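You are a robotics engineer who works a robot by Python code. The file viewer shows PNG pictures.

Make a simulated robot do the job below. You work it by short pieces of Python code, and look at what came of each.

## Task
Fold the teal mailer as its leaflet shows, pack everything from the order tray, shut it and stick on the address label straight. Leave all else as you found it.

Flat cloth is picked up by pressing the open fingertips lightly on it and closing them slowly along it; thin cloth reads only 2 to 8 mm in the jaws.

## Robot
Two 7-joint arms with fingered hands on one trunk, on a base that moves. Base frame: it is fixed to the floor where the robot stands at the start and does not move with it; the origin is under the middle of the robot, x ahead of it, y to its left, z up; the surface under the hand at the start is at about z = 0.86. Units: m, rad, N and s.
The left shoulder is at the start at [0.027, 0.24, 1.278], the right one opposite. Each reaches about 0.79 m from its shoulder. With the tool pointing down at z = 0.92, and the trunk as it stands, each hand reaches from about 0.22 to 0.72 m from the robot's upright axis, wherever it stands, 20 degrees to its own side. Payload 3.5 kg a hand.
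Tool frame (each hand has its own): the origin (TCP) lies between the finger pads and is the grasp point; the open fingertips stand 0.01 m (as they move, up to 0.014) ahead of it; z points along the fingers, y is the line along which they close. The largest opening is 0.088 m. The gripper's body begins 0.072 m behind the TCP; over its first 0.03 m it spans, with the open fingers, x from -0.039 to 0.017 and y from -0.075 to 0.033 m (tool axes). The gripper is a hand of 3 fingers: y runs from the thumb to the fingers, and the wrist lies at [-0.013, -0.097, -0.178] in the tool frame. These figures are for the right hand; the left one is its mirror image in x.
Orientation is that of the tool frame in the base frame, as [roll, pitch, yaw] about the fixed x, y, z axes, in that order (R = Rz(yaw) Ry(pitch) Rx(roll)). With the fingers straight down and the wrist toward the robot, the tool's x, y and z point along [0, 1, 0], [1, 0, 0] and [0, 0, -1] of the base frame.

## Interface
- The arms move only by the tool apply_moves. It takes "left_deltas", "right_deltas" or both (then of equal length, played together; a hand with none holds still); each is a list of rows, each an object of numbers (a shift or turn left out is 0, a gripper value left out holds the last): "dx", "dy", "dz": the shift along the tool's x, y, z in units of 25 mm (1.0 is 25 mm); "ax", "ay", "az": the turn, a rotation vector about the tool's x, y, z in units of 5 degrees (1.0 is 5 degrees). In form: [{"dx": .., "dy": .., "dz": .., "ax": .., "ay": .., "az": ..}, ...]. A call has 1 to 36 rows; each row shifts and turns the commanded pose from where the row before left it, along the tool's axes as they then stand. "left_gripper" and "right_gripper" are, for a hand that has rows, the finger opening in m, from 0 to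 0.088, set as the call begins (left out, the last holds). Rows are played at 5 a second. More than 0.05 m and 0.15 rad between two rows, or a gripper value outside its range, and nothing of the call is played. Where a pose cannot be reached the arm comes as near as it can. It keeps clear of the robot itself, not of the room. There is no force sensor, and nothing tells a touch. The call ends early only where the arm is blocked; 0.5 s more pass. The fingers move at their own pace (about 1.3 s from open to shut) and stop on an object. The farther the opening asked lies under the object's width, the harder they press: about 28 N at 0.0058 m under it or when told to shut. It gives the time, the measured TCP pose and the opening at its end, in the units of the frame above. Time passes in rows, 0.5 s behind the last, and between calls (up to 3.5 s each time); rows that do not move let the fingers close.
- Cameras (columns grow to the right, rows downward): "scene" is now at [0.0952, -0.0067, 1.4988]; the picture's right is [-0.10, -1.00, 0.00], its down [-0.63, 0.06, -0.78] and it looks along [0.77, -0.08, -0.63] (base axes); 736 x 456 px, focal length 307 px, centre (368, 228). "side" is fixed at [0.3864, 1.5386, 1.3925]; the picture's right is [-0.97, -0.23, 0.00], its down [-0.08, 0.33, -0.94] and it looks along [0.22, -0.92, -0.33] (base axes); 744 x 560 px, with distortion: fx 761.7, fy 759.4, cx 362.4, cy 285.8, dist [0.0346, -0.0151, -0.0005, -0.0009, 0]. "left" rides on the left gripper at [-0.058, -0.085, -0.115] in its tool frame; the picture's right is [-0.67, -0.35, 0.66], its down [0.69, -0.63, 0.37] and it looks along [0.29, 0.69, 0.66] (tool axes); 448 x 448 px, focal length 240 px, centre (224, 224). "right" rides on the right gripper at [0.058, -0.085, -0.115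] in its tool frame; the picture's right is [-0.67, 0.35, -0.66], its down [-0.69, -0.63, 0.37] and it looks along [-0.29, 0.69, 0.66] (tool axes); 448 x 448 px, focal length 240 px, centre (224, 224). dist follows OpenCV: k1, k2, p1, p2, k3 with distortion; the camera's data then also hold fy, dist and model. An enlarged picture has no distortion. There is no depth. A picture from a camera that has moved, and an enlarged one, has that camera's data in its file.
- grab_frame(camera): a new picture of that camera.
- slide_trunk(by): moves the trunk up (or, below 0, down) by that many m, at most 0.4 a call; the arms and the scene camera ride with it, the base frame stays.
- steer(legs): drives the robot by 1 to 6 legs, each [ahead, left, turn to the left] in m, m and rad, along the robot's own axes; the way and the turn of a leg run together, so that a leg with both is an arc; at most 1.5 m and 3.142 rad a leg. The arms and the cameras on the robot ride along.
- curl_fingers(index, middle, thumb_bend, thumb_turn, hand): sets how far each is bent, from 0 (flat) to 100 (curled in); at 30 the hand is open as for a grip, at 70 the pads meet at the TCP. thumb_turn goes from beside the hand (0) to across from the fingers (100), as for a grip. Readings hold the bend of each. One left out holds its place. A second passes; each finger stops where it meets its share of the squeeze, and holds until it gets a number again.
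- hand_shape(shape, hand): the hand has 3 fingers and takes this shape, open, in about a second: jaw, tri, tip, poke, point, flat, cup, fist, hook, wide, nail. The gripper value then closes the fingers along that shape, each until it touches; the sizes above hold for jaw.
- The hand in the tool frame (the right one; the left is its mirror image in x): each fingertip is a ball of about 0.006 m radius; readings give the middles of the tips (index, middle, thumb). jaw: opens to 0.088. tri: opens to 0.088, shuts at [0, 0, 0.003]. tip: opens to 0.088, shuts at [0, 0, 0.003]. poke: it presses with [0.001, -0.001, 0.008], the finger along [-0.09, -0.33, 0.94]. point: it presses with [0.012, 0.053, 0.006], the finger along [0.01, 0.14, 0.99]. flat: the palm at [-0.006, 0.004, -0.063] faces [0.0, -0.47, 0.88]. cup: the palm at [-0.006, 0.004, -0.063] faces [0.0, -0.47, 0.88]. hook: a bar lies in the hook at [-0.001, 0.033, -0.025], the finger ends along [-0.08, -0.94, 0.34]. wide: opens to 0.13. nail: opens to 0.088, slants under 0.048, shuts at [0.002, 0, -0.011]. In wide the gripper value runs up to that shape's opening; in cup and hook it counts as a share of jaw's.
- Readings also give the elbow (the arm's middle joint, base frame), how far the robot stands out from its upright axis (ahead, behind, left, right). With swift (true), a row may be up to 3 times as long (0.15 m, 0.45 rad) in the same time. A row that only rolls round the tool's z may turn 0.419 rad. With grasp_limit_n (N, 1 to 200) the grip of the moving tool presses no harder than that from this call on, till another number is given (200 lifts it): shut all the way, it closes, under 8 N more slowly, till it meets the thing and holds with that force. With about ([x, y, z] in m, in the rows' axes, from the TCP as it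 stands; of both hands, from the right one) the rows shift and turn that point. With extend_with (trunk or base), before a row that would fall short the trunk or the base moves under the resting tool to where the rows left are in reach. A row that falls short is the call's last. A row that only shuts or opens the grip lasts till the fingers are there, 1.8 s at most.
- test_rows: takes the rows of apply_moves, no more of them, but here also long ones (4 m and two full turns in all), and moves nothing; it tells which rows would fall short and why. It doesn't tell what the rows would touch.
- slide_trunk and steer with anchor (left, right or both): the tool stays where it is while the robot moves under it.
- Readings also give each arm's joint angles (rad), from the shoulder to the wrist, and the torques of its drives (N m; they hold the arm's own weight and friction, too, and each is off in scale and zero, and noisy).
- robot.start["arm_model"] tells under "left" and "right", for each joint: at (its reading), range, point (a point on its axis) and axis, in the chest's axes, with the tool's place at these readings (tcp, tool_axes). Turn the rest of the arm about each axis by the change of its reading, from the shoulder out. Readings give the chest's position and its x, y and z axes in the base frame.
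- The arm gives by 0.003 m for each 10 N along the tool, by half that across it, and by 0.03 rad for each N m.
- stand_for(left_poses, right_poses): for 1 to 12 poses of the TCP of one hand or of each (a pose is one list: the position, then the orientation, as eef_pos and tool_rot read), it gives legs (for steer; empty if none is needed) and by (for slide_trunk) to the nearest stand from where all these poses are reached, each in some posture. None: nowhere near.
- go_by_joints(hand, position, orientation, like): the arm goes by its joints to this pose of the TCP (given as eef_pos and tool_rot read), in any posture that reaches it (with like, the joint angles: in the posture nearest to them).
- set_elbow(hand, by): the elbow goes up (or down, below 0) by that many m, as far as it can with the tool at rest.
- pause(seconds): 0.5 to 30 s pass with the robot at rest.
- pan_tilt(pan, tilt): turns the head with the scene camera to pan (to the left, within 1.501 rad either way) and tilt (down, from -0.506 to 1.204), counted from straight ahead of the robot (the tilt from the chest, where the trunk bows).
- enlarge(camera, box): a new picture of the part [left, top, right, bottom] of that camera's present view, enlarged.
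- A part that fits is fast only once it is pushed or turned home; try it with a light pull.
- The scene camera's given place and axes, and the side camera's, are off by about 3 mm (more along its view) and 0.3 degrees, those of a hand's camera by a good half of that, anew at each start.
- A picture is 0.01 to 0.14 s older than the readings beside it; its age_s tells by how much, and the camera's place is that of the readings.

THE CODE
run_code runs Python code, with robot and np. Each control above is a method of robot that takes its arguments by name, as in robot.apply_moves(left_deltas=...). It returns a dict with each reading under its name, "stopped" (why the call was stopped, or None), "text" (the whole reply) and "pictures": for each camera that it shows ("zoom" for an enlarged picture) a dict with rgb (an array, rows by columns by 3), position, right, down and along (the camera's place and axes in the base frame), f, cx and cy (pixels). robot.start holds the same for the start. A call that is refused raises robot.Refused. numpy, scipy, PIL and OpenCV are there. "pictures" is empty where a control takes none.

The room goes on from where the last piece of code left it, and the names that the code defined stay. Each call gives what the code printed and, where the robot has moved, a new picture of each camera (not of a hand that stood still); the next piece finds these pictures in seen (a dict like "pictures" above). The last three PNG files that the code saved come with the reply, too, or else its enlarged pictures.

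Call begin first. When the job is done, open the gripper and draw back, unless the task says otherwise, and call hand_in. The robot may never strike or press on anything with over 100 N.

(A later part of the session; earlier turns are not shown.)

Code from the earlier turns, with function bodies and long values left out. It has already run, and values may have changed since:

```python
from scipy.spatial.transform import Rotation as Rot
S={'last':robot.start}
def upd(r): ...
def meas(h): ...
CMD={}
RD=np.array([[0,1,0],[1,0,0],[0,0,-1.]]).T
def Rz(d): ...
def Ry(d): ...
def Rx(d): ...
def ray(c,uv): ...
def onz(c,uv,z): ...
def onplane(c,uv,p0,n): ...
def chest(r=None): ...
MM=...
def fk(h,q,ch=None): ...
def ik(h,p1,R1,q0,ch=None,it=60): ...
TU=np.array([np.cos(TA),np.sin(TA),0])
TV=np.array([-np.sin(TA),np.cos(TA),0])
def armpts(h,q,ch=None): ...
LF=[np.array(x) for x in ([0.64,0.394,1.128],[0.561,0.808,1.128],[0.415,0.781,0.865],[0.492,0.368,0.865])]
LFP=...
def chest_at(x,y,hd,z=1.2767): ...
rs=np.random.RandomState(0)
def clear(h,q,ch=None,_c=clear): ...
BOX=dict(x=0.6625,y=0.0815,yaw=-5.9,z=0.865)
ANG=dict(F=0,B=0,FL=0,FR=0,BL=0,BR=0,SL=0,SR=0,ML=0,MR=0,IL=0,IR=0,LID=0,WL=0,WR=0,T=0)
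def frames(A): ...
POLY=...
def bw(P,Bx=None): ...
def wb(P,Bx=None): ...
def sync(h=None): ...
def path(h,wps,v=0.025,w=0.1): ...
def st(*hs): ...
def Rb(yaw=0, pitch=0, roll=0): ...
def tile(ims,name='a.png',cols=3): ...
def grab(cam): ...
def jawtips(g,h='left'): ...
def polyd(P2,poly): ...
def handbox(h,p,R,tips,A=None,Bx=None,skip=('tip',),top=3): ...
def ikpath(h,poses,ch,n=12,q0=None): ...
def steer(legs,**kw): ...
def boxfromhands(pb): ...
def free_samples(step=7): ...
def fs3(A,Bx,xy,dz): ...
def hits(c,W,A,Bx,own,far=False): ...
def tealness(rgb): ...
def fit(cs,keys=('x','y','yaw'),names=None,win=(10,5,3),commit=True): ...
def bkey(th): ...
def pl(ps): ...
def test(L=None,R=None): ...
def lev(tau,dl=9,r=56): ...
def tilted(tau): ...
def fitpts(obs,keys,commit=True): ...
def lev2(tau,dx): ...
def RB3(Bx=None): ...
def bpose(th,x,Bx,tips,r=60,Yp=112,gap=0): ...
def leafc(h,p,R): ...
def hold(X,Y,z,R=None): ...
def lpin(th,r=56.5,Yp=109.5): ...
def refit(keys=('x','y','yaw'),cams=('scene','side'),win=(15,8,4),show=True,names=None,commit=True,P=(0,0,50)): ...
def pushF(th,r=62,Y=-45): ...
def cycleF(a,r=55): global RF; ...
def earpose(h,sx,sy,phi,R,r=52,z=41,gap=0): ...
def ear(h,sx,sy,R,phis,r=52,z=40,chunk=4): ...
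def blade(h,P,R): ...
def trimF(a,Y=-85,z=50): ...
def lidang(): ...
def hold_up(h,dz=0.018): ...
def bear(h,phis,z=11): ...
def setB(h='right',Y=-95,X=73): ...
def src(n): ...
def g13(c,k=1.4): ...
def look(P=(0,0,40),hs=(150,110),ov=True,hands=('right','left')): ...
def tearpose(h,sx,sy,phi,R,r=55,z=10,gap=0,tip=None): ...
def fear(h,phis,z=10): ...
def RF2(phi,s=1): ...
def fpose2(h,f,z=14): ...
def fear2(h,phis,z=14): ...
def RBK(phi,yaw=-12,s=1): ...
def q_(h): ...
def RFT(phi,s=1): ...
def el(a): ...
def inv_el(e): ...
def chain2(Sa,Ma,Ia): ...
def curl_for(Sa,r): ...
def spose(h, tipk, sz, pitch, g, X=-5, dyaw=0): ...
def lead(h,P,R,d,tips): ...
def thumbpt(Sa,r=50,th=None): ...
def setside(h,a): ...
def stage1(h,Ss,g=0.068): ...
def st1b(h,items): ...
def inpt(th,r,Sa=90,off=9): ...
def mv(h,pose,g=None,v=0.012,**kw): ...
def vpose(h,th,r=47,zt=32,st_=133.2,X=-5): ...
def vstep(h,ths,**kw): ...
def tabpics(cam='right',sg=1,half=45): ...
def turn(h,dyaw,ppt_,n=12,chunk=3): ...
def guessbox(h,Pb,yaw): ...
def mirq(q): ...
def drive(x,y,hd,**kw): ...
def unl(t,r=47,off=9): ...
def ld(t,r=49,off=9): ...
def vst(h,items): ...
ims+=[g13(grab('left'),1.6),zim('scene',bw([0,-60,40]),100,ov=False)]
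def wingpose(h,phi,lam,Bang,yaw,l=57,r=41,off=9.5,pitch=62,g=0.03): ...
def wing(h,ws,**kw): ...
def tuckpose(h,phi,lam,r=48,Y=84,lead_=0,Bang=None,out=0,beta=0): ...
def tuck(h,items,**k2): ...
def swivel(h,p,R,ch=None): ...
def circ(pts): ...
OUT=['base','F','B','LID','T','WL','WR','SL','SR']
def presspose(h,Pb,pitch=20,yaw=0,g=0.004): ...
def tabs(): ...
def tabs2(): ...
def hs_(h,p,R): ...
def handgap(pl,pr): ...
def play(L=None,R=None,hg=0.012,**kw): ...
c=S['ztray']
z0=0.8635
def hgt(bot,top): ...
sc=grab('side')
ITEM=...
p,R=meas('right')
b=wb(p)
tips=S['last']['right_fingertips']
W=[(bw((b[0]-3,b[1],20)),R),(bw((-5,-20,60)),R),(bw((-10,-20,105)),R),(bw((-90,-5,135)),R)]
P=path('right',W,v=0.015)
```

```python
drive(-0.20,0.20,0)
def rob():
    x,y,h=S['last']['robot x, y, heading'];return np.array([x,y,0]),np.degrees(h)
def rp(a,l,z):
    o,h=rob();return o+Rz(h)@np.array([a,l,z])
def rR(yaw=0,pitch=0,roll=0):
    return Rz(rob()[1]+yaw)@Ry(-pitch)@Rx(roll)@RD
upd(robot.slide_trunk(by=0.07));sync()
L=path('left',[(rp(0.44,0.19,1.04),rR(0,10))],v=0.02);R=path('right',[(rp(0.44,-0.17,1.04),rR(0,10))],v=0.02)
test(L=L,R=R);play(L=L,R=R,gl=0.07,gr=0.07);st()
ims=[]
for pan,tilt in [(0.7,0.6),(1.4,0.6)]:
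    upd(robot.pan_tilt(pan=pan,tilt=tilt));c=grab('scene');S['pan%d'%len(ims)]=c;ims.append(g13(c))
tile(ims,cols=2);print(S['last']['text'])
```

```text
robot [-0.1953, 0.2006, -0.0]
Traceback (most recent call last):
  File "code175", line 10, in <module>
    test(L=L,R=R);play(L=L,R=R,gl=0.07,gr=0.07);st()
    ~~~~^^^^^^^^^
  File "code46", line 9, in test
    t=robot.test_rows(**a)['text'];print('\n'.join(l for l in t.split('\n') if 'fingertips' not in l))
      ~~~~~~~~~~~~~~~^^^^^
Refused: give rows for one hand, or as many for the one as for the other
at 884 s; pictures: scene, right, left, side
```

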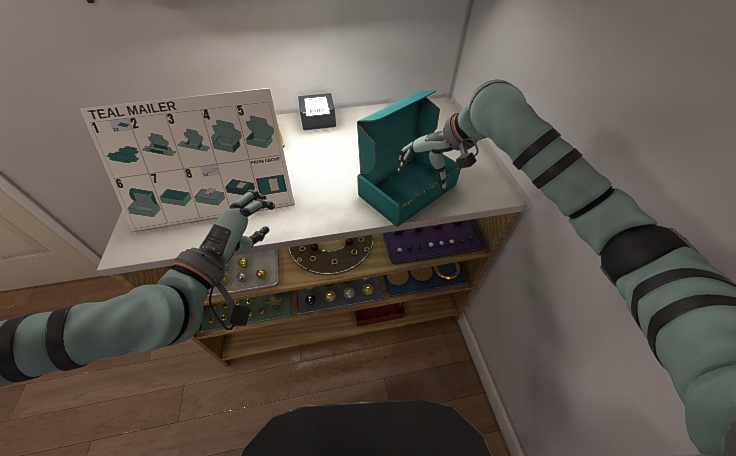

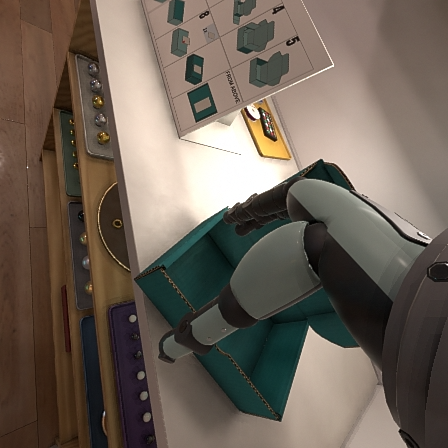

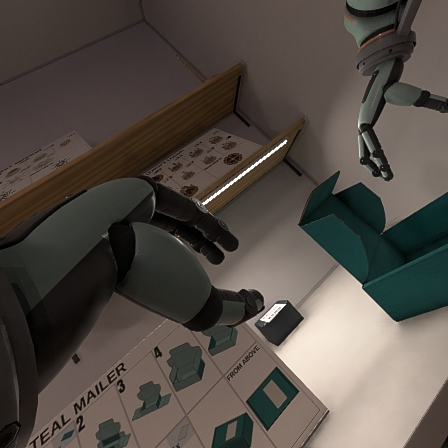

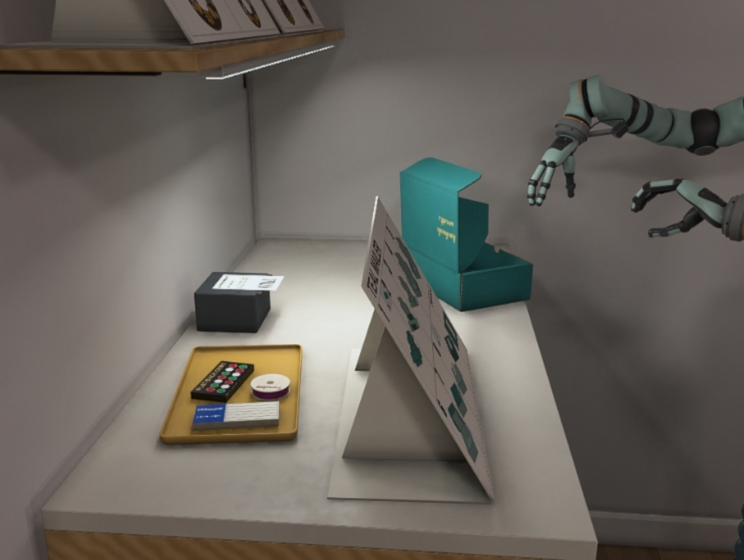

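```python
L=path('left',[(rp(0.46,0.19,1.03),rR(0,15))],v=0.02);R=path('right',[(rp(0.46,-0.17,1.03),rR(0,15))],v=0.02)
test(L=L);test(R=R);play(L=L,R=R,gl=0.07,gr=0.07);st()
ims=[]
for pan,tilt in [(0.7,0.6),(1.4,0.6)]:
    upd(robot.pan_tilt(pan=pan,tilt=tilt));c=grab('scene');S['pan%d'%len(ims)]=c;ims.append(g13(c))
tile(ims,cols=2);print(S['last']['text'])
```

```text
every row is in reach
every row is in reach
left box [  9.6 444.8 168.1] m-cmd [-1.8  0.7  1.6] rot [-0.1 -0.2 -0.2] w 0.0711 [38.0, 39.0, 38.0, 98.0] tips [[38.1, 416.0, 175.3], [46.9, 428.0, 175.8], [-20.9, 469.6, 153.9]] wall 0.637 leaf 0.255
right box [-217.   161.4  168.3] m-cmd [-0.1 -2.1  1.8] rot [ 0.1  0.1 -0.2] w 0.0693 [39.0, 38.0, 39.0, 98.0] tips [[-182.4, 139.7, 176.3], [-191.3, 129.0, 175.9], [-247.4, 187.0, 155.7]] wall 0.103 leaf 0.428
time: 892.1
left_eef_pos: [0.2637, 0.39, 1.0315]
left_tool_rot: [2.877, 0.002, 1.565]
left_width: 0.0711
left_shape: jaw
left_bend: [38.0, 39.0, 38.0, 98.0]
left_fingertips: [[-0.0044, 0.0407, 0.0036], [0.0105, 0.0401, 0.0029], [0.0, -0.0417, 0.0034]]
left_joint angles: [0.482, 0.824, -0.606, 2.22, 2.861, 1.688, -2.653]
left_joint torques: [8.43, 4.97, 4.89, 2.47, -0.39, -0.34, 0.1]
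left_elbow: [-0.0291, 0.6323, 1.1004]
right_eef_pos: [0.2647, 0.0274, 1.0317]
right_tool_rot: [2.881, -0.002, 1.568]
right_width: 0.0693
right_shape: jaw
right_bend: [39.0, 38.0, 39.0, 98.0]
right_fingertips: [[0.005, 0.0412, 0.0027], [-0.0089, 0.041, 0.003], [0.0006, -0.0417, 0.002]]
right_joint angles: [0.452, 0.637, -0.543, 2.196, 0.703, -1.799, 1.435]
right_joint torques: [7.84, 4.61, 1.96, 3.13, -0.44, 0.14, 0.06]
right_elbow: [-0.0312, -0.1988, 1.0661]
trunk travel left (down, up): [-0.356, 0.099]
robot x, y, heading: [-0.1951, 0.2004, -0.002]
stands out: [0.519, 0.263, 0.512, 0.47]
chest position: [-0.2194, 0.1991, 1.2807]
chest axes: [[0.9996, -0.0044, -0.0295], [0.0044, 1.0, -0.0002], [0.0295, 0.0001, 0.9996]]
head pan, tilt: [1.4, 0.6]
at 892 s; pictures: scene, right, left, side, a.png
```

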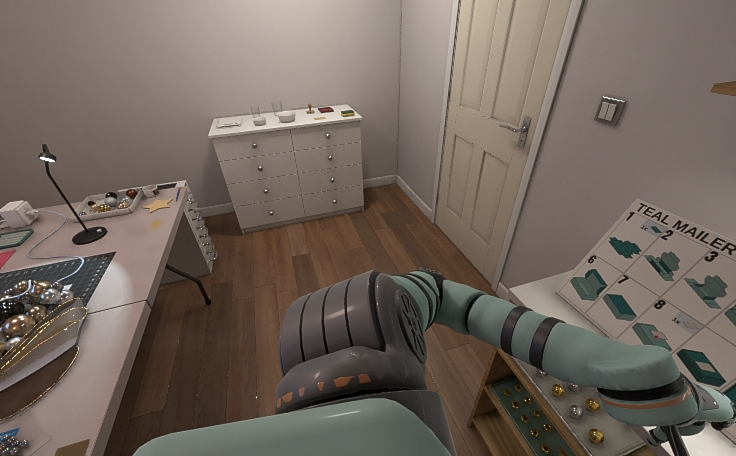

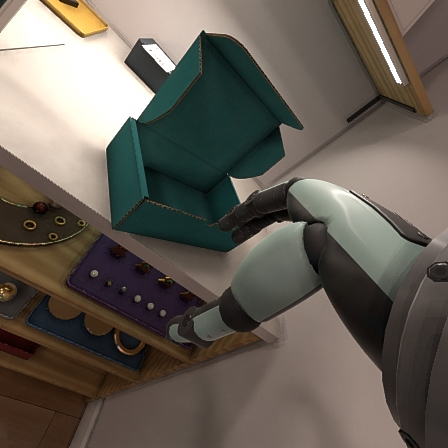

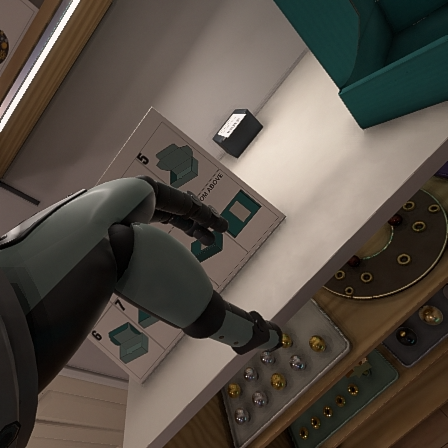

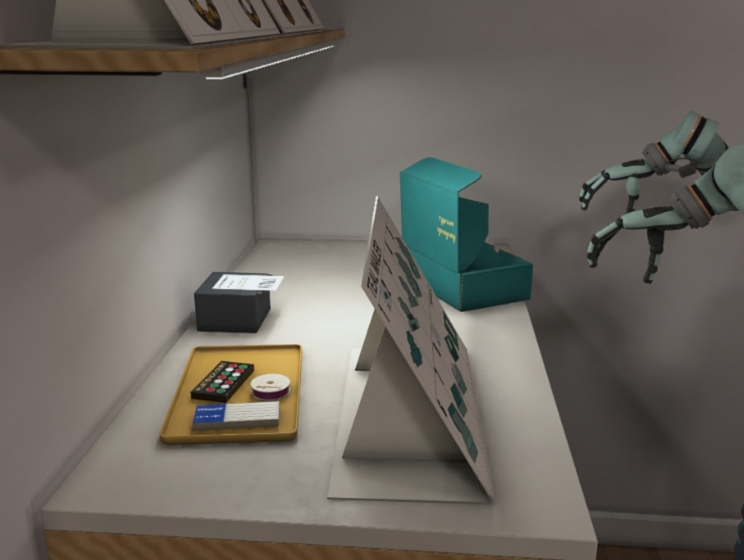

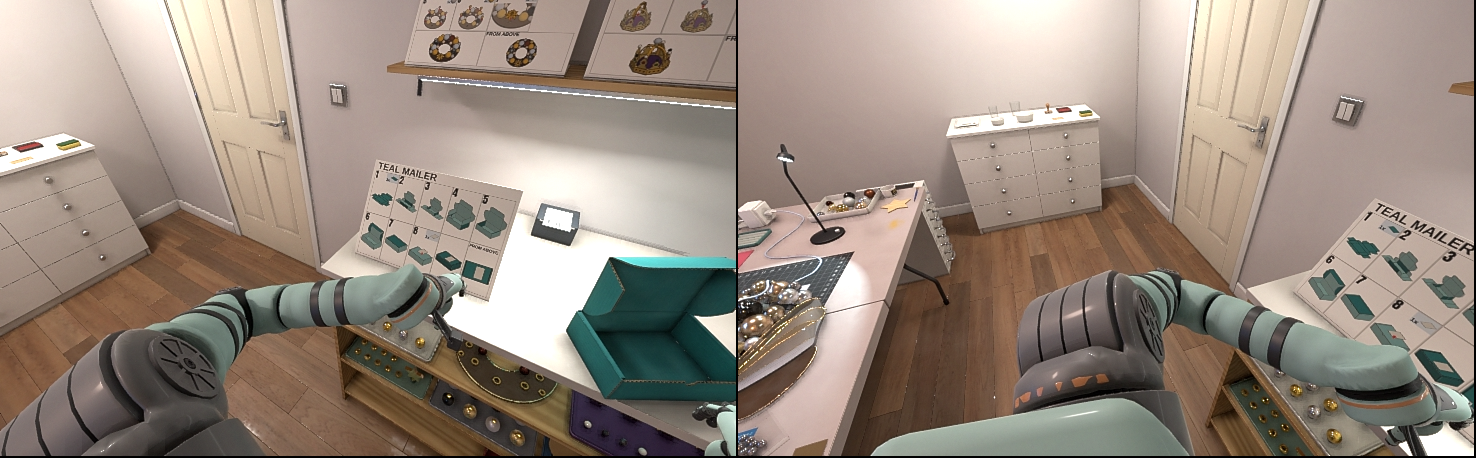

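```python
c=S['pan1']
uv=lambda P:(round(float(P@TU),3),round(float(P@TV),3))
for nm,p,z in [('desk edge far',(188,181),0.74),('desk edge mid',(150,303),0.74),('desk edge near',(103,452),0.74),('desk foot',(208,304),0),('drawer',(214,272),0),('dresser L',(243,233),0),('dresser R',(364,210),0),('door R',(497,287),0),('door L',(432,222),0),('table foot',(465,420),0)]:
    P=onz(c,p,z);print(nm,P.round(2),uv(P))
c=S['pan0']
for nm,p in [('shelf L',(388,68)),('shelf mid',(600,83))]:
    P=onplane(c,p,TU*0.805,TU) if True else None;print(nm,P.round(3),uv(P))
for nm,p in [('switch',(338,95)),('handle',(283,125)),('bracket',(420,95))]:
    P=onplane(c,p,TU*1.03,TU);print(nm,P.round(3),uv(P))
print(uv(rob()[0]))
print(MM['left']['rng'].round(2));print(MM['right']['rng'].round(2))
p,R,pts,axs=fk('left',S['last']['left_joint angles']);print(np.linalg.norm(pts[3]-pts[1]),np.linalg.norm(pts[5]-pts[3]),pts.round(3))
print(clear('left',S['last']['left_joint angles']))
```

```text
desk edge far [-0.96  2.09  0.74] (-0.653, 2.202)
desk edge mid [-0.8   1.11  0.74] (-0.634, 1.209)
desk edge near [-0.73  0.66  0.74] (-0.626, 0.756)
desk foot [-1.01  1.81  0.  ] (-0.744, 1.935)
drawer [-1.04  2.13  0.  ] (-0.732, 2.251)
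dresser L [-0.91  2.6   0.  ] (-0.533, 2.698)
dresser R [0.17 2.74 0.  ] (0.556, 2.689)
door R [0.87 1.58 0.  ] (1.087, 1.437)
door L [0.72 2.41 0.  ] (1.054, 2.283)
table foot [0.32 0.85 0.  ] (0.435, 0.798)
shelf L [0.69  0.866 1.359] (0.805, 0.76)
shelf mid [0.765 0.338 1.362] (0.805, 0.227)
switch [0.861 1.258 1.204] (1.03, 1.124)
handle [0.809 1.623 1.022] (1.03, 1.493)
bracket [0.914 0.885 1.241] (1.03, 0.747)
(-0.165, 0.226)
[[-1.15  2.97]
 [-0.4   2.57]
 [-2.57  2.57]
 [ 0.03  2.51]
 [-2.86  2.86]
 [-2.86  2.86]
 [-3.    3.  ]]
[[-1.15  2.97]
 [-0.4   2.57]
 [-2.57  2.57]
 [ 0.03  2.51]
 [-2.86  2.86]
 [-2.86  2.86]
 [-3.    3.  ]]
0.30249985640510285 0.28738784249962024 [[-0.181  0.371  1.281]
 [-0.172  0.437  1.283]
 [-0.137  0.501  1.229]
 [-0.03   0.634  1.102]
 [ 0.035  0.565  1.117]
 [ 0.122  0.403  1.18 ]
 [ 0.165  0.403  1.146]]
{'wall': 0.637, 'leaf': 0.255, 'shelf': 0.507, 'back': 0.674, 'tab': 0.236}
at 892 s; pictures: none, as the robot has not moved
```

```python
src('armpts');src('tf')
LFP0=LFP.copy()
ex=[np.r_[(TU*(0.705-0.03*(z-0.865)/0.26)+TV*v)[:2],z] for v in np.arange(0.32,0.71,0.03) for z in np.arange(0.865,1.12,0.03)]
LFP=np.vstack([LFP0,np.array(ex)])
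def W3(u,v,z=0): return np.r_[(TU*u+TV*v)[:2],z]
def gpose(name,yaw,dz=0,pitch=0):
    it=ITEM[name];return np.r_[it['c'],0.8635+0.011+dz],Rz(yaw)@Ry(-pitch)@RD
import time;t0=time.time()
res=[]
for u0,v0,hd in [(0.55,1.08,-82),(0.62,1.08,-82),(0.5,1.08,-65),(0.6,1.1,-65),(0.4,1.07,-50),(0.5,1.1,-50),(0.3,1.03,-35)]:
    P0=W3(u0,v0)
    ch=chest_at(P0[0],P0[1],hd,1.2767)
    for h in ('left','right'):
        out=[]
        for nm,yaw in [('gem',-0.7),('gem',-90.7),('glue',-71.2),('spool',-55)]:
            r=ikpath(h,[gpose(nm,yaw,0.08),gpose(nm,yaw)],ch,n=6)
            out.append(None if r is None else (float(r[0]),r[1]['leaf'],r[1]['back'],r[1]['shelf'],float(r[2])))
        print((u0,v0,hd),h,out)
print(time.time()-t0)
```

```text
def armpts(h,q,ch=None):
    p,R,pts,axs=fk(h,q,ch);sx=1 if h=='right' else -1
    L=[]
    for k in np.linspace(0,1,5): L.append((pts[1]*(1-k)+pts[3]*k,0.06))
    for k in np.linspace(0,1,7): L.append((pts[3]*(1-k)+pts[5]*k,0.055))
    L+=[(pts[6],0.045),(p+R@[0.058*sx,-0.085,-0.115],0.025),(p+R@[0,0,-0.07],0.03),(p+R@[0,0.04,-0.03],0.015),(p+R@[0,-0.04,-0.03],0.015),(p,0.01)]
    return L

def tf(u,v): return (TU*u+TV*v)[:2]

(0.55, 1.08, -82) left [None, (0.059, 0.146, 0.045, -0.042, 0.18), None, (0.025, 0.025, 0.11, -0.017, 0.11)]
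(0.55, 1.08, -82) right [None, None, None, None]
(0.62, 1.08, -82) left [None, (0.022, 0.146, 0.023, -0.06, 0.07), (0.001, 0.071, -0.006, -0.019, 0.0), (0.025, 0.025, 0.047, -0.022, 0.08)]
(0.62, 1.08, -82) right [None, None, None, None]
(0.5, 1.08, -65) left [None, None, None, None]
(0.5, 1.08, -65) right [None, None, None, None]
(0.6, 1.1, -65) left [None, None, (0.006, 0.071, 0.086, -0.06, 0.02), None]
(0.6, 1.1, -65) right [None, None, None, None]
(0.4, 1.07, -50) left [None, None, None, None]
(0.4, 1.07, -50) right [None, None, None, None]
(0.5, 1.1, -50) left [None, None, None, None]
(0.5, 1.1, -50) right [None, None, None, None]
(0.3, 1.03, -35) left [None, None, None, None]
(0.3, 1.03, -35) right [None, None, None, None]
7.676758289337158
at 892 s; pictures: none, as the robot has not moved
```

```python
upd(robot.pan_tilt(pan=0.0,tilt=0.8))
P0=W3(-0.15,1.40);drive(P0[0],P0[1],0)
P0=W3(0.25,1.45);drive(P0[0],P0[1],-81.9)
CH=[]
def rec():
    o,h=rob();t,Rc=chest();Rl=Rz(-h)@Rc;CH.append(((Rz(-h)@(t-o)).round(4),round(np.degrees(np.arcsin(-Rl[2,0])),2),S['last']['trunk travel left (down, up)']));print(CH[-1],S['last']['stands out'])
rec()
for k in range(3):
    upd(robot.slide_trunk(by=-0.07));sync();rec()
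upd(robot.slide_trunk(by=0.21));sync();rec()
```

```text
robot [-0.346, 1.332, -0.006]
robot [0.0439, 1.4709, -1.456]
(array([-0.0218,  0.0003,  1.2804]), np.float64(1.69), [-0.355, 0.099]) [0.519, 0.265, 0.512, 0.47]
(array([-0.0069, -0.0008,  1.2095]), np.float64(4.53), [-0.285, 0.169]) [0.519, 0.265, 0.525, 0.346]
(array([0.017 , 0.0004, 1.139 ]), np.float64(8.84), [-0.215, 0.239]) [0.518, 0.265, 0.541, 0.359]
(array([0.0448, 0.0001, 1.062 ]), np.float64(14.55), [-0.145, 0.309]) [0.518, 0.265, 0.551, 0.349]
(array([-0.0226,  0.0005,  1.2793]), np.float64(1.73), [-0.355, 0.099]) [0.52, 0.265, 0.513, 0.302]
at 913 s; pictures: scene, right, left, side
```

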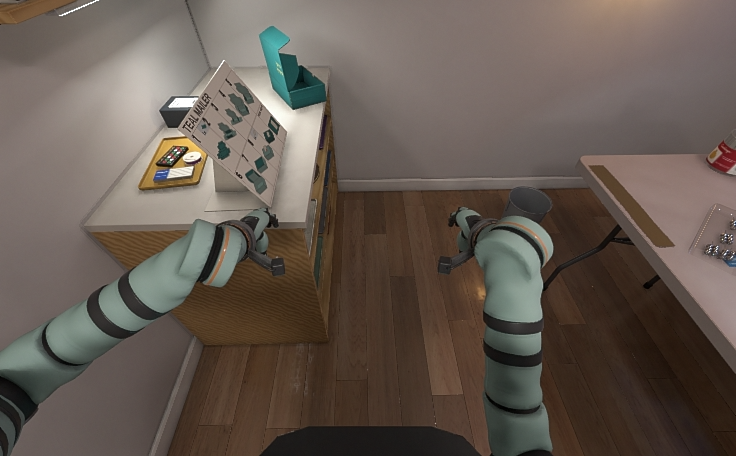

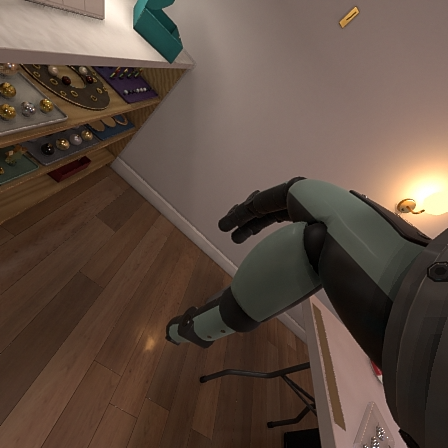

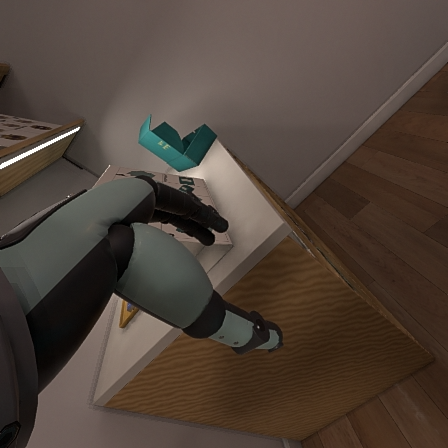

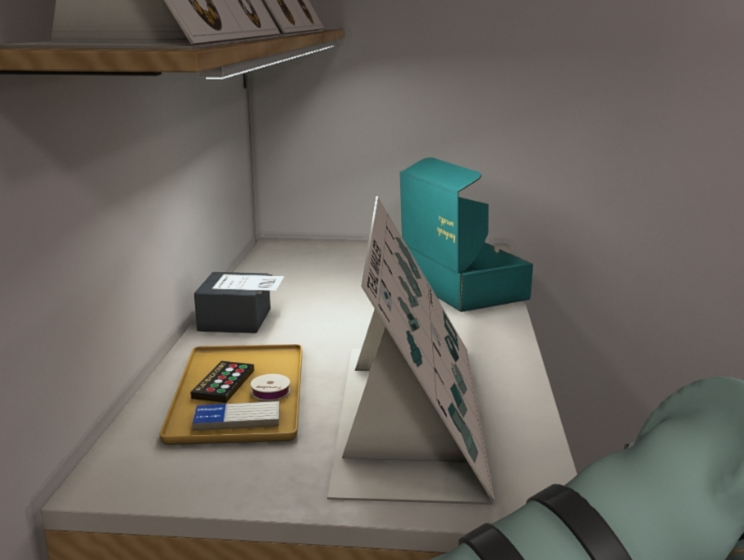

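```python
c=seen['scene'];P=onz(c,(528,200),0.28);print('bin',uv(P))
for p in [(203,346),(327,342)]: print('cab foot',uv(onz(c,p,0)))
for p in [(84,226),(307,223)]: print('top',uv(onz(c,p,0.8605)))
def chest_at(x,y,hd,z=1.2767):
    zs=[1.062,1.139,1.2095,1.28,1.38];dx=np.interp(z,zs,[0.045,0.017,-0.007,-0.022,-0.03]);pt=np.interp(z,zs,[14.55,8.84,4.53,1.7,0])
    Rm=Rz(hd);return np.array([x,y,z])+Rm@np.array([dx,0,0]),Rm@Ry(pt)
def clear(h,q,ch=None):
    L=armpts(h,q,ch);P=np.array([l[0] for l in L]);r=np.array([l[1] for l in L]);U=P@TU;V=P@TV
    wall=(V+0.354-r).min();back=(1.034-0.015*(V>1.0)-U-r).min()
    leaf=(np.linalg.norm(P[:,None]-LFP[None],axis=2).min(1)-r).min()
    shelf=(np.sqrt(np.maximum(0.805-U,0)**2+np.maximum(1.32-P[:,2],0)**2+np.maximum(V-0.78,0)**2)-r).min()
    tab=(np.sqrt(np.maximum(0.4125-U,0)**2+np.maximum(P[:,2]-0.862,0)**2+np.maximum(V-0.78,0)**2)-r)[:-3].min()
    return {k:round(float(v),3) for k,v in dict(wall=wall,leaf=leaf,shelf=shelf,back=back,tab=tab).items()}
def ikpath(h,poses,ch,n=12,q0=None,extra=None):
    res=[]
    for k in range(n):
        q=np.clip(np.array(q0 if q0 is not None else S['last'][h+'_joint angles'])+(rs.randn(7)*0.6 if k else 0),MM[h]['rng'][:,0],MM[h]['rng'][:,1]);qs=[];ok=True
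        for p,R in poses:
            q,e=ik(h,p,R,q,ch,it=40)
            if e>1.5e-3: ok=False;break
            qs.append(q)
        if not ok: continue
        cs=[clear(h,q,ch) for q in qs];c={k:min(x[k] for x in cs) for k in cs[0]}
        mg=min(np.minimum(q-MM[h]['rng'][:,0],MM[h]['rng'][:,1]-q).min() for q in qs)
        res.append((round(min(c['wall'],c['leaf'],c['back'],c['shelf'],c['tab']+0.03,mg/3),3),c,round(float(mg),2),qs[0].round(2),qs[-1].round(2)))
    return max(res,key=lambda o:o[0]) if res else None
qL=[0.7,0.5,-0.3,1.2,1.5,1.2,-1.5]
for u0,v0,hd,z in [(0.55,1.04,-82,1.2),(0.55,1.04,-82,1.14),(0.6,1.05,-82,1.14),(0.5,1.04,-70,1.14),(0.6,1.06,-70,1.14),(0.66,1.06,-60,1.14),(0.7,1.06,-50,1.14)]:
    P0=W3(u0,v0)
    ch=chest_at(P0[0],P0[1],hd,z)
    for h in ('left','right'):
        out=[]
        for nm,yaw in [('gem',-0.7),('gem',-90.7),('glue',-71.2),('spool',-82)]:
            r=ikpath(h,[gpose(nm,yaw,0.08),gpose(nm,yaw)],ch,n=8)
            out.append(None if r is None else (float(r[0]),r[1]['leaf'],r[1]['back'],float(r[2])))
        if any(out): print((u0,v0,hd,z),h,out)
```

```text
bin (-0.715, 0.06)
cab foot (1.035, 0.761)
cab foot (0.434, 0.756)
top (1.026, 0.763)
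top (0.406, 0.766)
(0.55, 1.04, -82, 1.2) left [(0.073, 0.073, 0.073, 0.24), (-0.06, 0.146, 0.021, 0.01), None, (-0.06, 0.056, 0.032, 0.16)]
(0.55, 1.04, -82, 1.14) left [(0.023, 0.073, 0.023, 0.11), None, None, (-0.06, 0.056, 0.026, 0.0)]
(0.6, 1.05, -82, 1.14) left [(-0.003, 0.073, -0.003, 0.08), (-0.046, 0.146, -0.02, 0.0), None, None]
(0.6, 1.05, -82, 1.14) right [None, None, (-0.046, -0.046, 0.108, 0.0), None]
(0.5, 1.04, -70, 1.14) left [(0.073, 0.073, 0.073, 0.23), (0.007, 0.146, 0.038, 0.29), None, None]
(0.6, 1.06, -70, 1.14) left [(0.073, 0.073, 0.073, 0.24), (-0.031, 0.146, 0.026, 0.0), None, None]
(0.6, 1.06, -70, 1.14) right [None, None, (-0.019, -0.019, 0.108, 0.0), (-0.042, -0.042, 0.121, 0.13)]
(0.66, 1.06, -60, 1.14) left [None, None, (-0.028, 0.071, 0.056, 0.0), None]
(0.66, 1.06, -60, 1.14) right [(-0.041, -0.041, 0.073, 0.67), (-0.015, -0.015, 0.033, 0.16), (0.004, 0.004, 0.108, 0.01), (-0.025, -0.025, 0.121, 0.05)]
(0.7, 1.06, -50, 1.14) left [None, (-0.01, 0.146, -0.01, 0.38), None, (0.024, 0.056, 0.024, 0.14)]
(0.7, 1.06, -50, 1.14) right [(-0.029, -0.029, 0.074, 0.29), (0.033, 0.033, 0.033, 0.1), (0.009, 0.025, 0.108, 0.03), (0.002, 0.002, 0.121, 0.1)]
at 913 s; pictures: none, as the robot has not moved
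```

```python
def seeds(h,n):
    out=[]
    for k in range(n):
        s=1 if k%2 else -1
        out.append(np.array([rs.uniform(0,1.5),rs.uniform(0,1.2),rs.uniform(-1.2,1.2),rs.uniform(0.6,2),rs.uniform(-2.5,2.5),s*rs.uniform(0.5,1.6),rs.uniform(-2.5,2.5)]))
    return out
def iks(h,poses,ch,n=16,extra=None,top=1,br=None):
    res=[]
    for q in seeds(h,n):
        qs=[];ok=True
        for p,R in poses:
            q,e=ik(h,p,R,q,ch,it=40)
            if e>1.5e-3: ok=False;break
            qs.append(q)
        if not ok or (br and qs[0][5]*br<0): continue
        cs=[clear(h,q,ch) for q in qs];c={k:min(x[k] for x in cs) for k in cs[0]}
        if extra: c['x']=round(min(extra(h,q,ch) for q in qs),3)
        mg=min(np.minimum(q-MM[h]['rng'][:,0],MM[h]['rng'][:,1]-q).min() for q in qs)
        res.append((round(float(min(c['wall'],c['leaf'],c['back'],c['shelf'],c['tab']+0.03,c.get('x',1)+0.03,mg/4)),3),c,round(float(mg),2),qs[0].round(2).tolist(),qs[-1].round(2).tolist()))
    res.sort(key=lambda o:-o[0])
    return (res[0] if top==1 else res[:top]) if res else None
for u0,v0,hd,z in [(0.55,1.04,-82,1.2),(0.5,1.04,-70,1.2),(0.5,1.04,-70,1.14),(0.55,1.05,-70,1.14),(0.45,1.05,-60,1.14)]:
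    P0=W3(u0,v0)
    ch=chest_at(P0[0],P0[1],hd,z);print((u0,v0,hd,z))
    for nm,yaw in [('gem',-0.7),('gem',-90.7),('glue',-71.2),('spool',-82),('spool',-55)]:
        r=iks('left',[gpose(nm,yaw,0.06),gpose(nm,yaw)],ch,n=20)
        print('   ',nm,yaw,None if r is None else (r[0],r[1]['leaf'],r[1]['back'],r[2],r[4]))
```

```text
(0.55, 1.04, -82, 1.2)
    gem -0.7 (0.073, 0.073, 0.073, 0.41, [0.88, 0.48, -0.34, 1.07, 2.37, 2.21, -2.33])
    gem -90.7 (0.046, 0.123, 0.046, 0.63, [0.67, 0.23, 0.47, 1.35, 0.76, -1.65, 0.04])
    glue -71.2 (0.071, 0.071, 0.08, 0.51, [0.3, 0.38, 0.04, 1.91, 0.76, -1.8, 0.89])
    spool -82 (0.056, 0.056, 0.136, 0.53, [0.57, 0.14, 0.23, 1.57, 0.62, -1.68, 0.44])
    spool -55 (0.025, 0.025, 0.052, 0.86, [0.64, 0.58, -0.39, 1.57, 0.77, -1.77, 1.5])
(0.5, 1.04, -70, 1.2)
    gem -0.7 (0.073, 0.073, 0.073, 0.35, [1.41, 0.41, -1.56, 0.48, -2.51, 1.53, -1.84])
    gem -90.7 (0.046, 0.08, 0.046, 0.46, [1.02, 0.08, 0.76, 0.92, 0.43, -1.47, -0.34])
    glue -71.2 (0.071, 0.071, 0.117, 0.74, [0.5, 0.34, -0.06, 1.66, 0.77, -1.67, 0.72])
    spool -82 (0.056, 0.056, 0.108, 0.78, [0.77, 0.38, -0.22, 1.26, 0.85, -1.41, 0.51])
    spool -55 (0.025, 0.025, 0.049, 1.07, [1.03, 0.67, -0.94, 1.29, 0.96, -1.4, 1.51])
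(0.5, 1.04, -70, 1.14)
    gem -0.7 (0.073, 0.073, 0.074, 0.34, [1.18, 0.43, -0.49, 0.93, 2.52, 2.17, -2.39])
    gem -90.7 (0.046, 0.146, 0.046, 0.88, [0.91, 0.47, 0.01, 1.19, 1.09, -1.59, 0.21])
    glue -71.2 (0.069, 0.071, 0.069, 0.62, [0.6, 0.49, -0.09, 1.85, 1.0, -1.91, 0.96])
    spool -82 (0.056, 0.056, 0.096, 0.83, [0.83, 0.43, -0.16, 1.48, 0.97, -1.69, 0.67])
    spool -55 (0.025, 0.025, 0.038, 0.45, [1.71, 0.91, -1.84, 1.52, -2.41, 1.07, -1.86])
(0.55, 1.05, -70, 1.14)
    gem -0.7 (0.073, 0.073, 0.073, 0.51, [1.18, 0.15, -0.09, 0.87, 0.41, -2.18, 2.13])
    gem -90.7 (0.046, 0.146, 0.046, 0.82, [0.93, 0.42, -0.07, 1.24, 1.04, -1.59, 0.33])
    glue -71.2 (0.044, 0.071, 0.125, 0.18, [0.68, -0.17, 0.31, 1.86, 0.48, -2.02, 0.48])
    spool -82 (0.056, 0.056, 0.075, 0.75, [0.87, 0.35, -0.23, 1.47, 0.9, -1.71, 0.76])
    spool -55 (0.025, 0.025, 0.061, 0.78, [0.96, 0.43, -0.48, 1.46, 0.86, -1.88, 1.48])
(0.45, 1.05, -60, 1.14)
    gem -0.7 None
    gem -90.7 (0.046, 0.099, 0.046, 0.47, [1.34, 0.2, 0.59, 0.51, 0.51, -1.36, -0.34])
    glue -71.2 (0.071, 0.071, 0.125, 0.4, [0.82, 0.02, 0.26, 1.54, 0.64, -1.87, 0.4])
    spool -82 (0.056, 0.056, 0.136, 0.45, [1.07, 0.05, 0.24, 1.08, 0.61, -1.6, 0.18])
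    spool -55 (0.025, 0.025, 0.088, 0.42, [1.52, 0.67, -1.45, 1.15, -2.45, 1.13, -2.32])
at 913 s; pictures: none, as the robot has not moved
```

```python
def armbox(h,q,ch=None,A=None,Bx=None):
    L=armpts(h,q,ch)[:-4];W=np.array([l[0] for l in L]);r=np.array([l[1] for l in L]);Pb=wb(W,Bx);Fr=frames(A or ANG);m=1e9
    for n in ('LID','T','WL','WR','F','SL','SR'):
        M=np.linalg.inv(Fr[n]);Q=Pb@M[:3,:3].T+M[:3,3]
        m=min(m,(np.hypot(polyd(Q[:,:2],POLY[n]),Q[:,2]+1.5)-1.5-r*1000).min())
    return m/1000
tp=jawtips(0.068,'left')
for X,Y,dy in [(0,-40,0),(0,60,0),(-5,-40,0),(0,60,-25)]:
    print((X,Y,dy),[handbox('left',bw((X,Y,z)),Rb(dy),tp) for z in (12,60,110)])
for u0,v0,hd,z in [(0.1,0.1,8,1.28),(0.1,0.1,8,1.2),(0.1,0.1,-10,1.28),(0.13,0.05,8,1.28),(0.05,0.1,-10,1.28),(0.13,0.1,20,1.28),(0.1,0.15,-20,1.28)]:
    P0=W3(u0,v0);ch=chest_at(P0[0],P0[1],hd,z);print((u0,v0,hd,z))
    for X,Y,dy in [(0,-40,0),(0,60,-10)]:
        r=iks('left',[(bw((X-60,Y,115)),Rb(dy)),(bw((X,Y,110)),Rb(dy)),(bw((X,Y,11)),Rb(dy))],ch,n=20,extra=armbox,br=-1)
        print('   ',(X,Y,dy),None if r is None else (r[0],r[1]['leaf'],r[1]['x'],r[2],r[3],r[4]))
```

```text
(0, -40, 0) [[('base:fdist', 13), ('base:tdist', 14), ('table:fdist', 16)], [('LID:fing', 20), ('B:fing', 23), ('B:fdist', 27)], [('LID:fing', 23), ('LID:fdist', 30), ('B:fdist', 51)]]
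(0, 60, 0) [[('base:fdist', 13), ('base:tdist', 14), ('table:fdist', 16)], [('LID:fing', 20), ('B:fing', 23), ('B:fdist', 27)], [('LID:fing', 23), ('LID:fdist', 30), ('WL:palm', 30)]]
(-5, -40, 0) [[('base:fdist', 13), ('base:tdist', 14), ('table:fdist', 16)], [('F:thumb', 23), ('F:tdist', 23), ('LID:fing', 25)], [('LID:fing', 28), ('LID:fdist', 35), ('F:tdist', 49)]]
(0, 60, -25) [[('base:fdist', 13), ('base:tdist', 14), ('table:fdist', 16)], [('LID:fing', 22), ('B:fing', 23), ('B:fdist', 28)], [('LID:fing', 24), ('LID:fdist', 30), ('WL:palm', 34)]]
(0.1, 0.1, 8, 1.28)
    (0, -40, 0) None
    (0, 60, -10) (0.016, 0.238, np.float64(0.03), 0.06, [0.55, -0.34, -0.88, 1.55, 0.56, -2.56, 2.28], [0.7, -0.11, -1.04, 1.3, 0.56, -2.05, 2.23])
(0.1, 0.1, 8, 1.2)
    (0, -40, 0) (0.015, 0.23, np.float64(0.029), 0.06, [1.54, -0.32, -1.1, 0.99, 1.59, -2.52, 2.94], [1.38, -0.31, -1.25, 0.77, 1.19, -2.01, 2.56])
    (0, 60, -10) (0.041, 0.254, np.float64(0.03), 0.16, [2.75, -0.2, -2.18, 1.7, 2.29, -0.84, 2.54], [2.3, -0.24, -2.33, 1.55, 1.88, -0.9, 2.77])
(0.1, 0.1, -10, 1.28)
    (0, -40, 0) (0.032, 0.224, np.float64(0.029), 0.13, [0.88, -0.27, -0.69, 1.18, 0.9, -2.72, 2.82], [0.95, -0.09, -1.0, 0.91, 0.83, -2.07, 2.6])
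    (0, 60, -10) (0.028, 0.211, np.float64(0.03), 0.11, [0.34, -0.29, -0.68, 1.78, 0.38, -2.68, 2.24], [0.43, 0.02, -0.77, 1.58, 0.45, -2.25, 2.26])
(0.13, 0.05, 8, 1.28)
    (0, -40, 0) (0.02, 0.233, np.float64(0.029), 0.08, [0.96, -0.32, -1.01, 1.22, 1.12, -2.66, 2.85], [1.04, -0.23, -1.27, 0.91, 0.92, -1.96, 2.54])
    (0, 60, -10) (0.025, 0.24, np.float64(0.03), 0.1, [0.29, -0.3, -0.89, 1.82, 0.37, -2.58, 2.09], [0.45, -0.03, -0.95, 1.58, 0.41, -2.13, 2.11])
(0.05, 0.1, -10, 1.28)
    (0, -40, 0) (0.048, 0.262, np.float64(0.029), 0.19, [1.01, -0.21, -0.68, 1.01, 0.83, -2.45, 2.62], [1.07, -0.15, -0.94, 0.61, 0.72, -1.8, 2.38])
    (0, 60, -10) (0.054, 0.225, np.float64(0.03), 0.22, [0.51, -0.19, -0.61, 1.69, 0.55, -2.65, 2.29], [0.58, 0.11, -0.79, 1.45, 0.56, -2.14, 2.26])
(0.13, 0.1, 20, 1.28)
    (0, -40, 0) None
    (0, 60, -10) (0.037, 0.225, np.float64(0.03), 0.15, [1.02, -0.26, -1.28, 1.5, 1.29, -2.59, 2.81], [1.03, -0.18, -1.47, 1.23, 0.94, -1.93, 2.46])
(0.1, 0.15, -20, 1.28)
    (0, -40, 0) (0.034, 0.214, np.float64(0.024), 0.14, [0.91, -0.27, -0.56, 1.08, 0.84, -2.71, 2.86], [0.95, -0.08, -0.88, 0.84, 0.8, -2.1, 2.65])
    (0, 60, -10) (0.018, 0.195, np.float64(0.03), 0.07, [0.37, -0.33, -0.56, 1.72, 0.34, -2.71, 2.33], [0.41, -0.01, -0.67, 1.55, 0.43, -2.32, 2.35])
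at 913 s; pictures: none, as the robot has not moved
```

```python
for u0,v0,hd,z in [(0.05,0.1,0,1.28),(0.05,0.1,0,1.21),(0.0,0.1,0,1.21),(0.08,0.1,8,1.21)]:
    P0=W3(u0,v0);ch=chest_at(P0[0],P0[1],hd,z);print((u0,v0,hd,z))
    for X,Y,dy in [(0,-35,-20),(0,-35,-32),(0,66,-30)]:
        r=iks('left',[(bw((X-50,Y+30,115)),Rb(dy)),(bw((X,Y,110)),Rb(dy)),(bw((X,Y,11)),Rb(dy))],ch,n=20,extra=armbox,br=-1)
        print('   ',(X,Y,dy),None if r is None else (r[0],r[1]['leaf'],r[1]['x'],r[2],r[3],r[4]))
ch=chest()
for a,l,z,pt in [(0.46,0.22,1.03,15),(0.46,0.25,1.0,10),(0.5,0.24,1.02,20)]:
    rr=iks('left',[(rp(a,l,z),rR(0,pt))],ch,n=30,top=4,br=-1)
    for r in rr: print((a,l,z,pt),r[2],r[3],(Rz(-rob()[1])@(fk('left',r[3],ch)[2][3]-rob()[0])).round(2))
```

```text
(0.05, 0.1, 0, 1.28)
    (0, -35, -20) (0.05, 0.257, np.float64(0.032), 0.2, [1.04, -0.08, -0.98, 1.26, 0.92, -2.17, 2.26], [1.13, -0.2, -1.17, 0.61, 0.73, -1.45, 1.97])
    (0, -35, -32) (0.061, 0.239, np.float64(0.031), 0.32, [1.12, 0.05, -1.13, 1.36, 1.01, -1.97, 2.12], [1.12, -0.08, -1.26, 0.79, 0.78, -1.36, 1.83])
    (0, 66, -30) (0.055, 0.226, np.float64(0.025), 0.42, [0.58, 0.02, -0.81, 1.83, 0.72, -2.37, 1.95], [0.71, 0.15, -0.99, 1.44, 0.57, -1.76, 1.85])
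(0.05, 0.1, 0, 1.21)
    (0, -35, -20) (0.062, 0.289, np.float64(0.032), 0.34, [2.13, 0.08, -2.0, 1.43, 1.87, -1.32, 2.51], [1.81, -0.06, -2.1, 1.02, 1.71, -1.2, 2.33])
    (0, -35, -32) (0.059, 0.204, np.float64(0.029), 0.25, [0.97, -0.15, -0.7, 1.5, 0.84, -2.38, 1.96], [1.04, -0.04, -0.91, 1.13, 0.68, -1.76, 1.79])
    (0, 66, -30) (0.055, 0.22, np.float64(0.025), 0.27, [1.98, 0.42, -1.85, 1.99, 1.56, -1.54, 2.73], [1.71, 0.33, -1.94, 1.68, 1.28, -1.4, 2.57])
(0.0, 0.1, 0, 1.21)
    (0, -35, -20) (0.062, 0.265, np.float64(0.032), 0.26, [1.14, -0.13, -0.7, 1.23, 0.87, -2.3, 2.11], [1.24, -0.14, -0.92, 0.7, 0.71, -1.61, 1.87])
    (0, -35, -32) (0.061, 0.258, np.float64(0.031), 0.28, [1.06, -0.13, -0.64, 1.33, 0.75, -2.16, 1.78], [1.14, -0.09, -0.82, 0.85, 0.61, -1.54, 1.6])
    (0, 66, -30) (0.055, 0.257, np.float64(0.025), 0.4, [2.15, 0.36, -2.08, 1.84, 1.54, -1.16, 2.55], [1.86, 0.24, -2.17, 1.5, 1.35, -1.04, 2.45])
(0.08, 0.1, 8, 1.21)
    (0, -35, -20) (0.059, 0.221, np.float64(0.029), 0.25, [1.54, -0.03, -1.3, 1.38, 1.51, -2.17, 2.59], [1.38, -0.15, -1.38, 0.96, 1.12, -1.71, 2.21])
    (0, -35, -32) (0.056, 0.239, np.float64(0.026), 0.32, [1.93, 0.07, -1.69, 1.47, 1.6, -1.52, 2.38], [1.66, -0.08, -1.8, 1.08, 1.36, -1.3, 2.15])
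    (0, 66, -30) (0.055, 0.169, np.float64(0.025), 0.29, [1.33, 0.23, -1.25, 1.95, 1.57, -2.44, 2.71], [1.09, 0.19, -1.28, 1.64, 1.01, -1.98, 2.22])
(0.46, 0.22, 1.03, 15) 0.31 [0.22, 0.19, -0.06, 2.2, 0.61, -1.77, 0.77] [0.1  0.29 0.99]
(0.46, 0.22, 1.03, 15) 0.31 [0.22, 0.07, 0.01, 2.2, 0.56, -1.78, 0.63] [0.1  0.26 0.99]
(0.46, 0.22, 1.03, 15) 0.31 [0.28, 0.54, -0.27, 2.2, 0.7, -1.72, 1.1] [0.12 0.38 1.03]
(0.46, 0.22, 1.03, 15) 0.31 [0.24, 0.36, -0.16, 2.2, 0.66, -1.75, 0.93] [0.11 0.34 1.01]
(0.46, 0.25, 1.0, 10) 0.4 [0.21, 0.28, -0.02, 2.12, 0.71, -1.75, 0.75] [0.1  0.32 1.  ]
(0.46, 0.25, 1.0, 10) 0.4 [0.21, 0.28, -0.02, 2.12, 0.7, -1.75, 0.75] [0.1  0.32 1.  ]
(0.46, 0.25, 1.0, 10) 0.39 [0.22, 0.49, -0.16, 2.12, 0.76, -1.69, 0.95] [0.1  0.37 1.02]
(0.46, 0.25, 1.0, 10) 0.4 [0.21, 0.35, -0.07, 2.12, 0.73, -1.73, 0.82] [0.1  0.34 1.01]
(0.5, 0.24, 1.02, 20) 0.45 [0.26, 0.42, -0.15, 2.06, 0.56, -1.47, 0.83] [0.12 0.35 1.02]
(0.5, 0.24, 1.02, 20) 0.45 [0.24, 0.16, 0.02, 2.06, 0.51, -1.51, 0.56] [0.11 0.28 0.99]
(0.5, 0.24, 1.02, 20) 0.45 [0.26, 0.43, -0.16, 2.06, 0.56, -1.47, 0.85] [0.12 0.36 1.02]
(0.5, 0.24, 1.02, 20) 0.45 [0.34, 0.74, -0.39, 2.07, 0.6, -1.4, 1.17] [0.13 0.43 1.07]
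at 913 s; pictures: none, as the robot has not moved
```

```python
steer([[-0.08,-0.05,0]])
def gbj(h,p,R,like):
    r=upd(robot.go_by_joints(hand=h,position=[float(x) for x in p],orientation=[float(x) for x in Rot.from_matrix(R).as_euler('xyz')],like=[float(x) for x in like]));sync();print(r['stopped'],r[h+'_joint angles']);return r
mv('right',(rp(0.43,-0.26,1.01),rR(0,15)),v=0.02)
gbj('left',rp(0.48,0.26,1.03),rR(0,15),[0.24,0.3,-0.08,2.1,0.6,-1.65,0.75])
st();print(S['last']['stands out'],S['last']['left_elbow'],S['last']['right_elbow'],S['last']['right_joint angles'])
```

```text
robot [-0.019, 1.5474, -1.453]
None [0.265, 0.593, -0.171, 2.143, 0.77, -1.623, 1.002]
left box [480.  978.1 167. ] m-cmd [0. 0. 0.] rot [0. 0. 0.] w 0.0712 [38.0, 39.0, 37.0, 98.0] tips [[454.1, 946.1, 173.7], [466.3, 938.8, 174.6], [501.0, 1011.5, 153.0]] wall 1.359 leaf 0.33
right box [  65.  1297.7  149.3] m-cmd [0. 0. 0.] rot [0. 0. 0.] w 0.0693 [39.0, 38.0, 39.0, 98.0] tips [[47.6, 1260.7, 157.3], [35.9, 1268.3, 157.0], [86.6, 1331.0, 136.6]] wall 1.421 leaf 0.708
[0.532, 0.242, 0.473, 0.384] [0.393, 1.4728, 1.0404] [-0.3348, 1.4494, 0.9937] [0.073, 0.284, 0.007, 2.285, 0.684, -1.689, 0.707]
at 921 s; pictures: scene, right, left, side
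```

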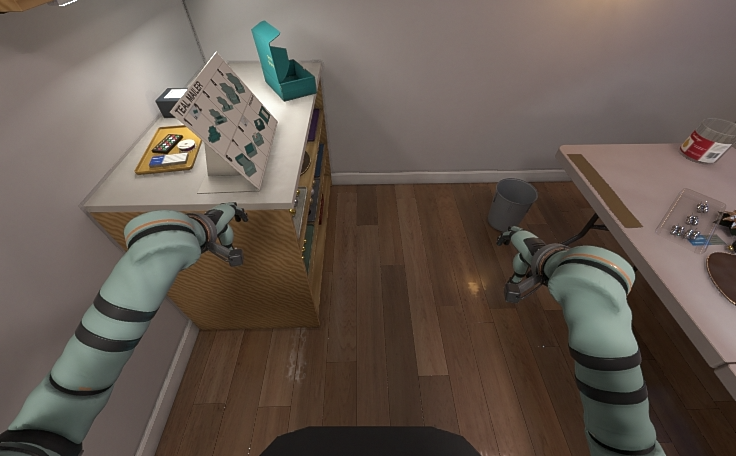

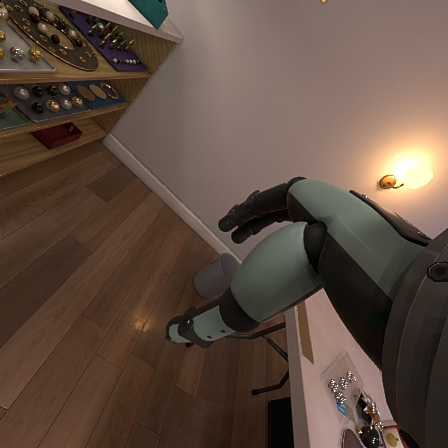

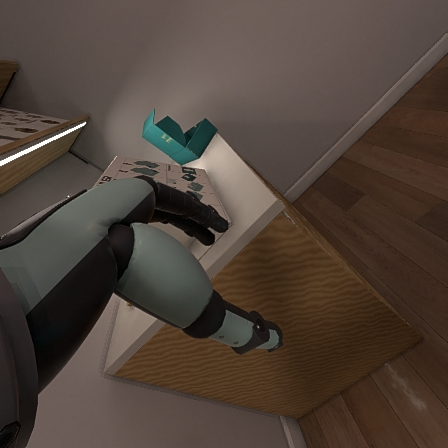

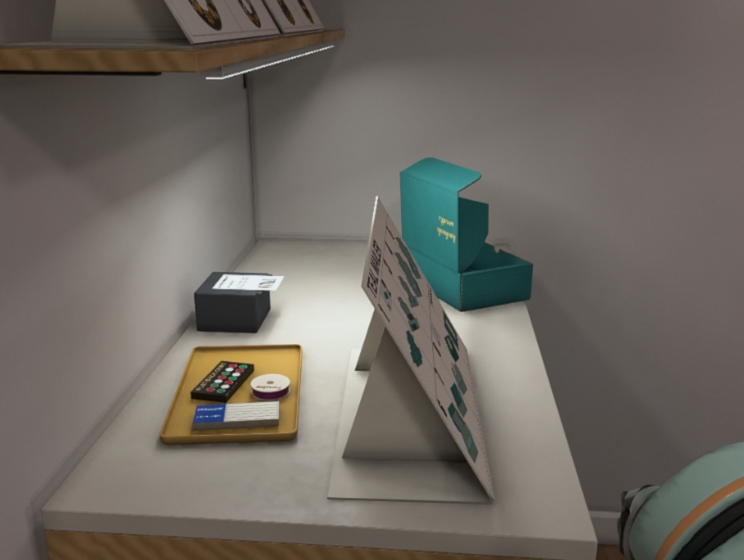

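```python
mv('left',(rp(0.48,0.29,1.02),rR(0,10)),v=0.02)
upd(robot.set_elbow(hand='left',by=-0.04));sync()
print(S['last']['stands out'],S['last']['left_joint angles'])
def duv(u,v,hd):
    P0=W3(u,v);drive(P0[0],P0[1],hd);print('uv',uv(rob()[0]),round(rob()[1],1),{h:clear(h,S['last'][h+'_joint angles']) for h in ('left','right')})
duv(0.54,1.36,-81.9)
def pred(u,v,hd,h='left',z=None):
    P0=W3(u,v);return clear(h,S['last'][h+'_joint angles'],chest_at(P0[0],P0[1],hd,z or chest()[0][2]))
for v in (1.3,1.2,1.1,1.04): print(v,pred(0.54,v,-81.9),pred(0.54,v,-81.9,'right'))
```

```text
[0.533, 0.242, 0.406, 0.385] [0.255, 0.363, 0.07, 2.082, 0.84, -1.772, 0.73]
robot [0.3453, 1.4251, -1.433]
uv (0.543, 1.362) -82.1 {'left': {'wall': 1.188, 'leaf': 0.201, 'shelf': 0.215, 'back': 0.073, 'tab': 0.226}, 'right': {'wall': 1.24, 'leaf': 0.342, 'shelf': 0.555, 'back': 0.658, 'tab': 0.279}}
1.3 {'wall': 1.131, 'leaf': 0.168, 'shelf': 0.169, 'back': 0.075, 'tab': 0.206} {'wall': 1.182, 'leaf': 0.316, 'shelf': 0.532, 'back': 0.661, 'tab': 0.252}
1.2 {'wall': 1.031, 'leaf': 0.124, 'shelf': 0.104, 'back': 0.075, 'tab': 0.198} {'wall': 1.082, 'leaf': 0.283, 'shelf': 0.504, 'back': 0.661, 'tab': 0.229}
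1.1 {'wall': 0.931, 'leaf': 0.077, 'shelf': 0.086, 'back': 0.09, 'tab': 0.187} {'wall': 0.982, 'leaf': 0.262, 'shelf': 0.493, 'back': 0.661, 'tab': 0.228}
1.04 {'wall': 0.871, 'leaf': 0.069, 'shelf': 0.086, 'back': 0.09, 'tab': 0.148} {'wall': 0.922, 'leaf': 0.254, 'shelf': 0.493, 'back': 0.661, 'tab': 0.228}
at 926 s; pictures: scene, right, left, side
```

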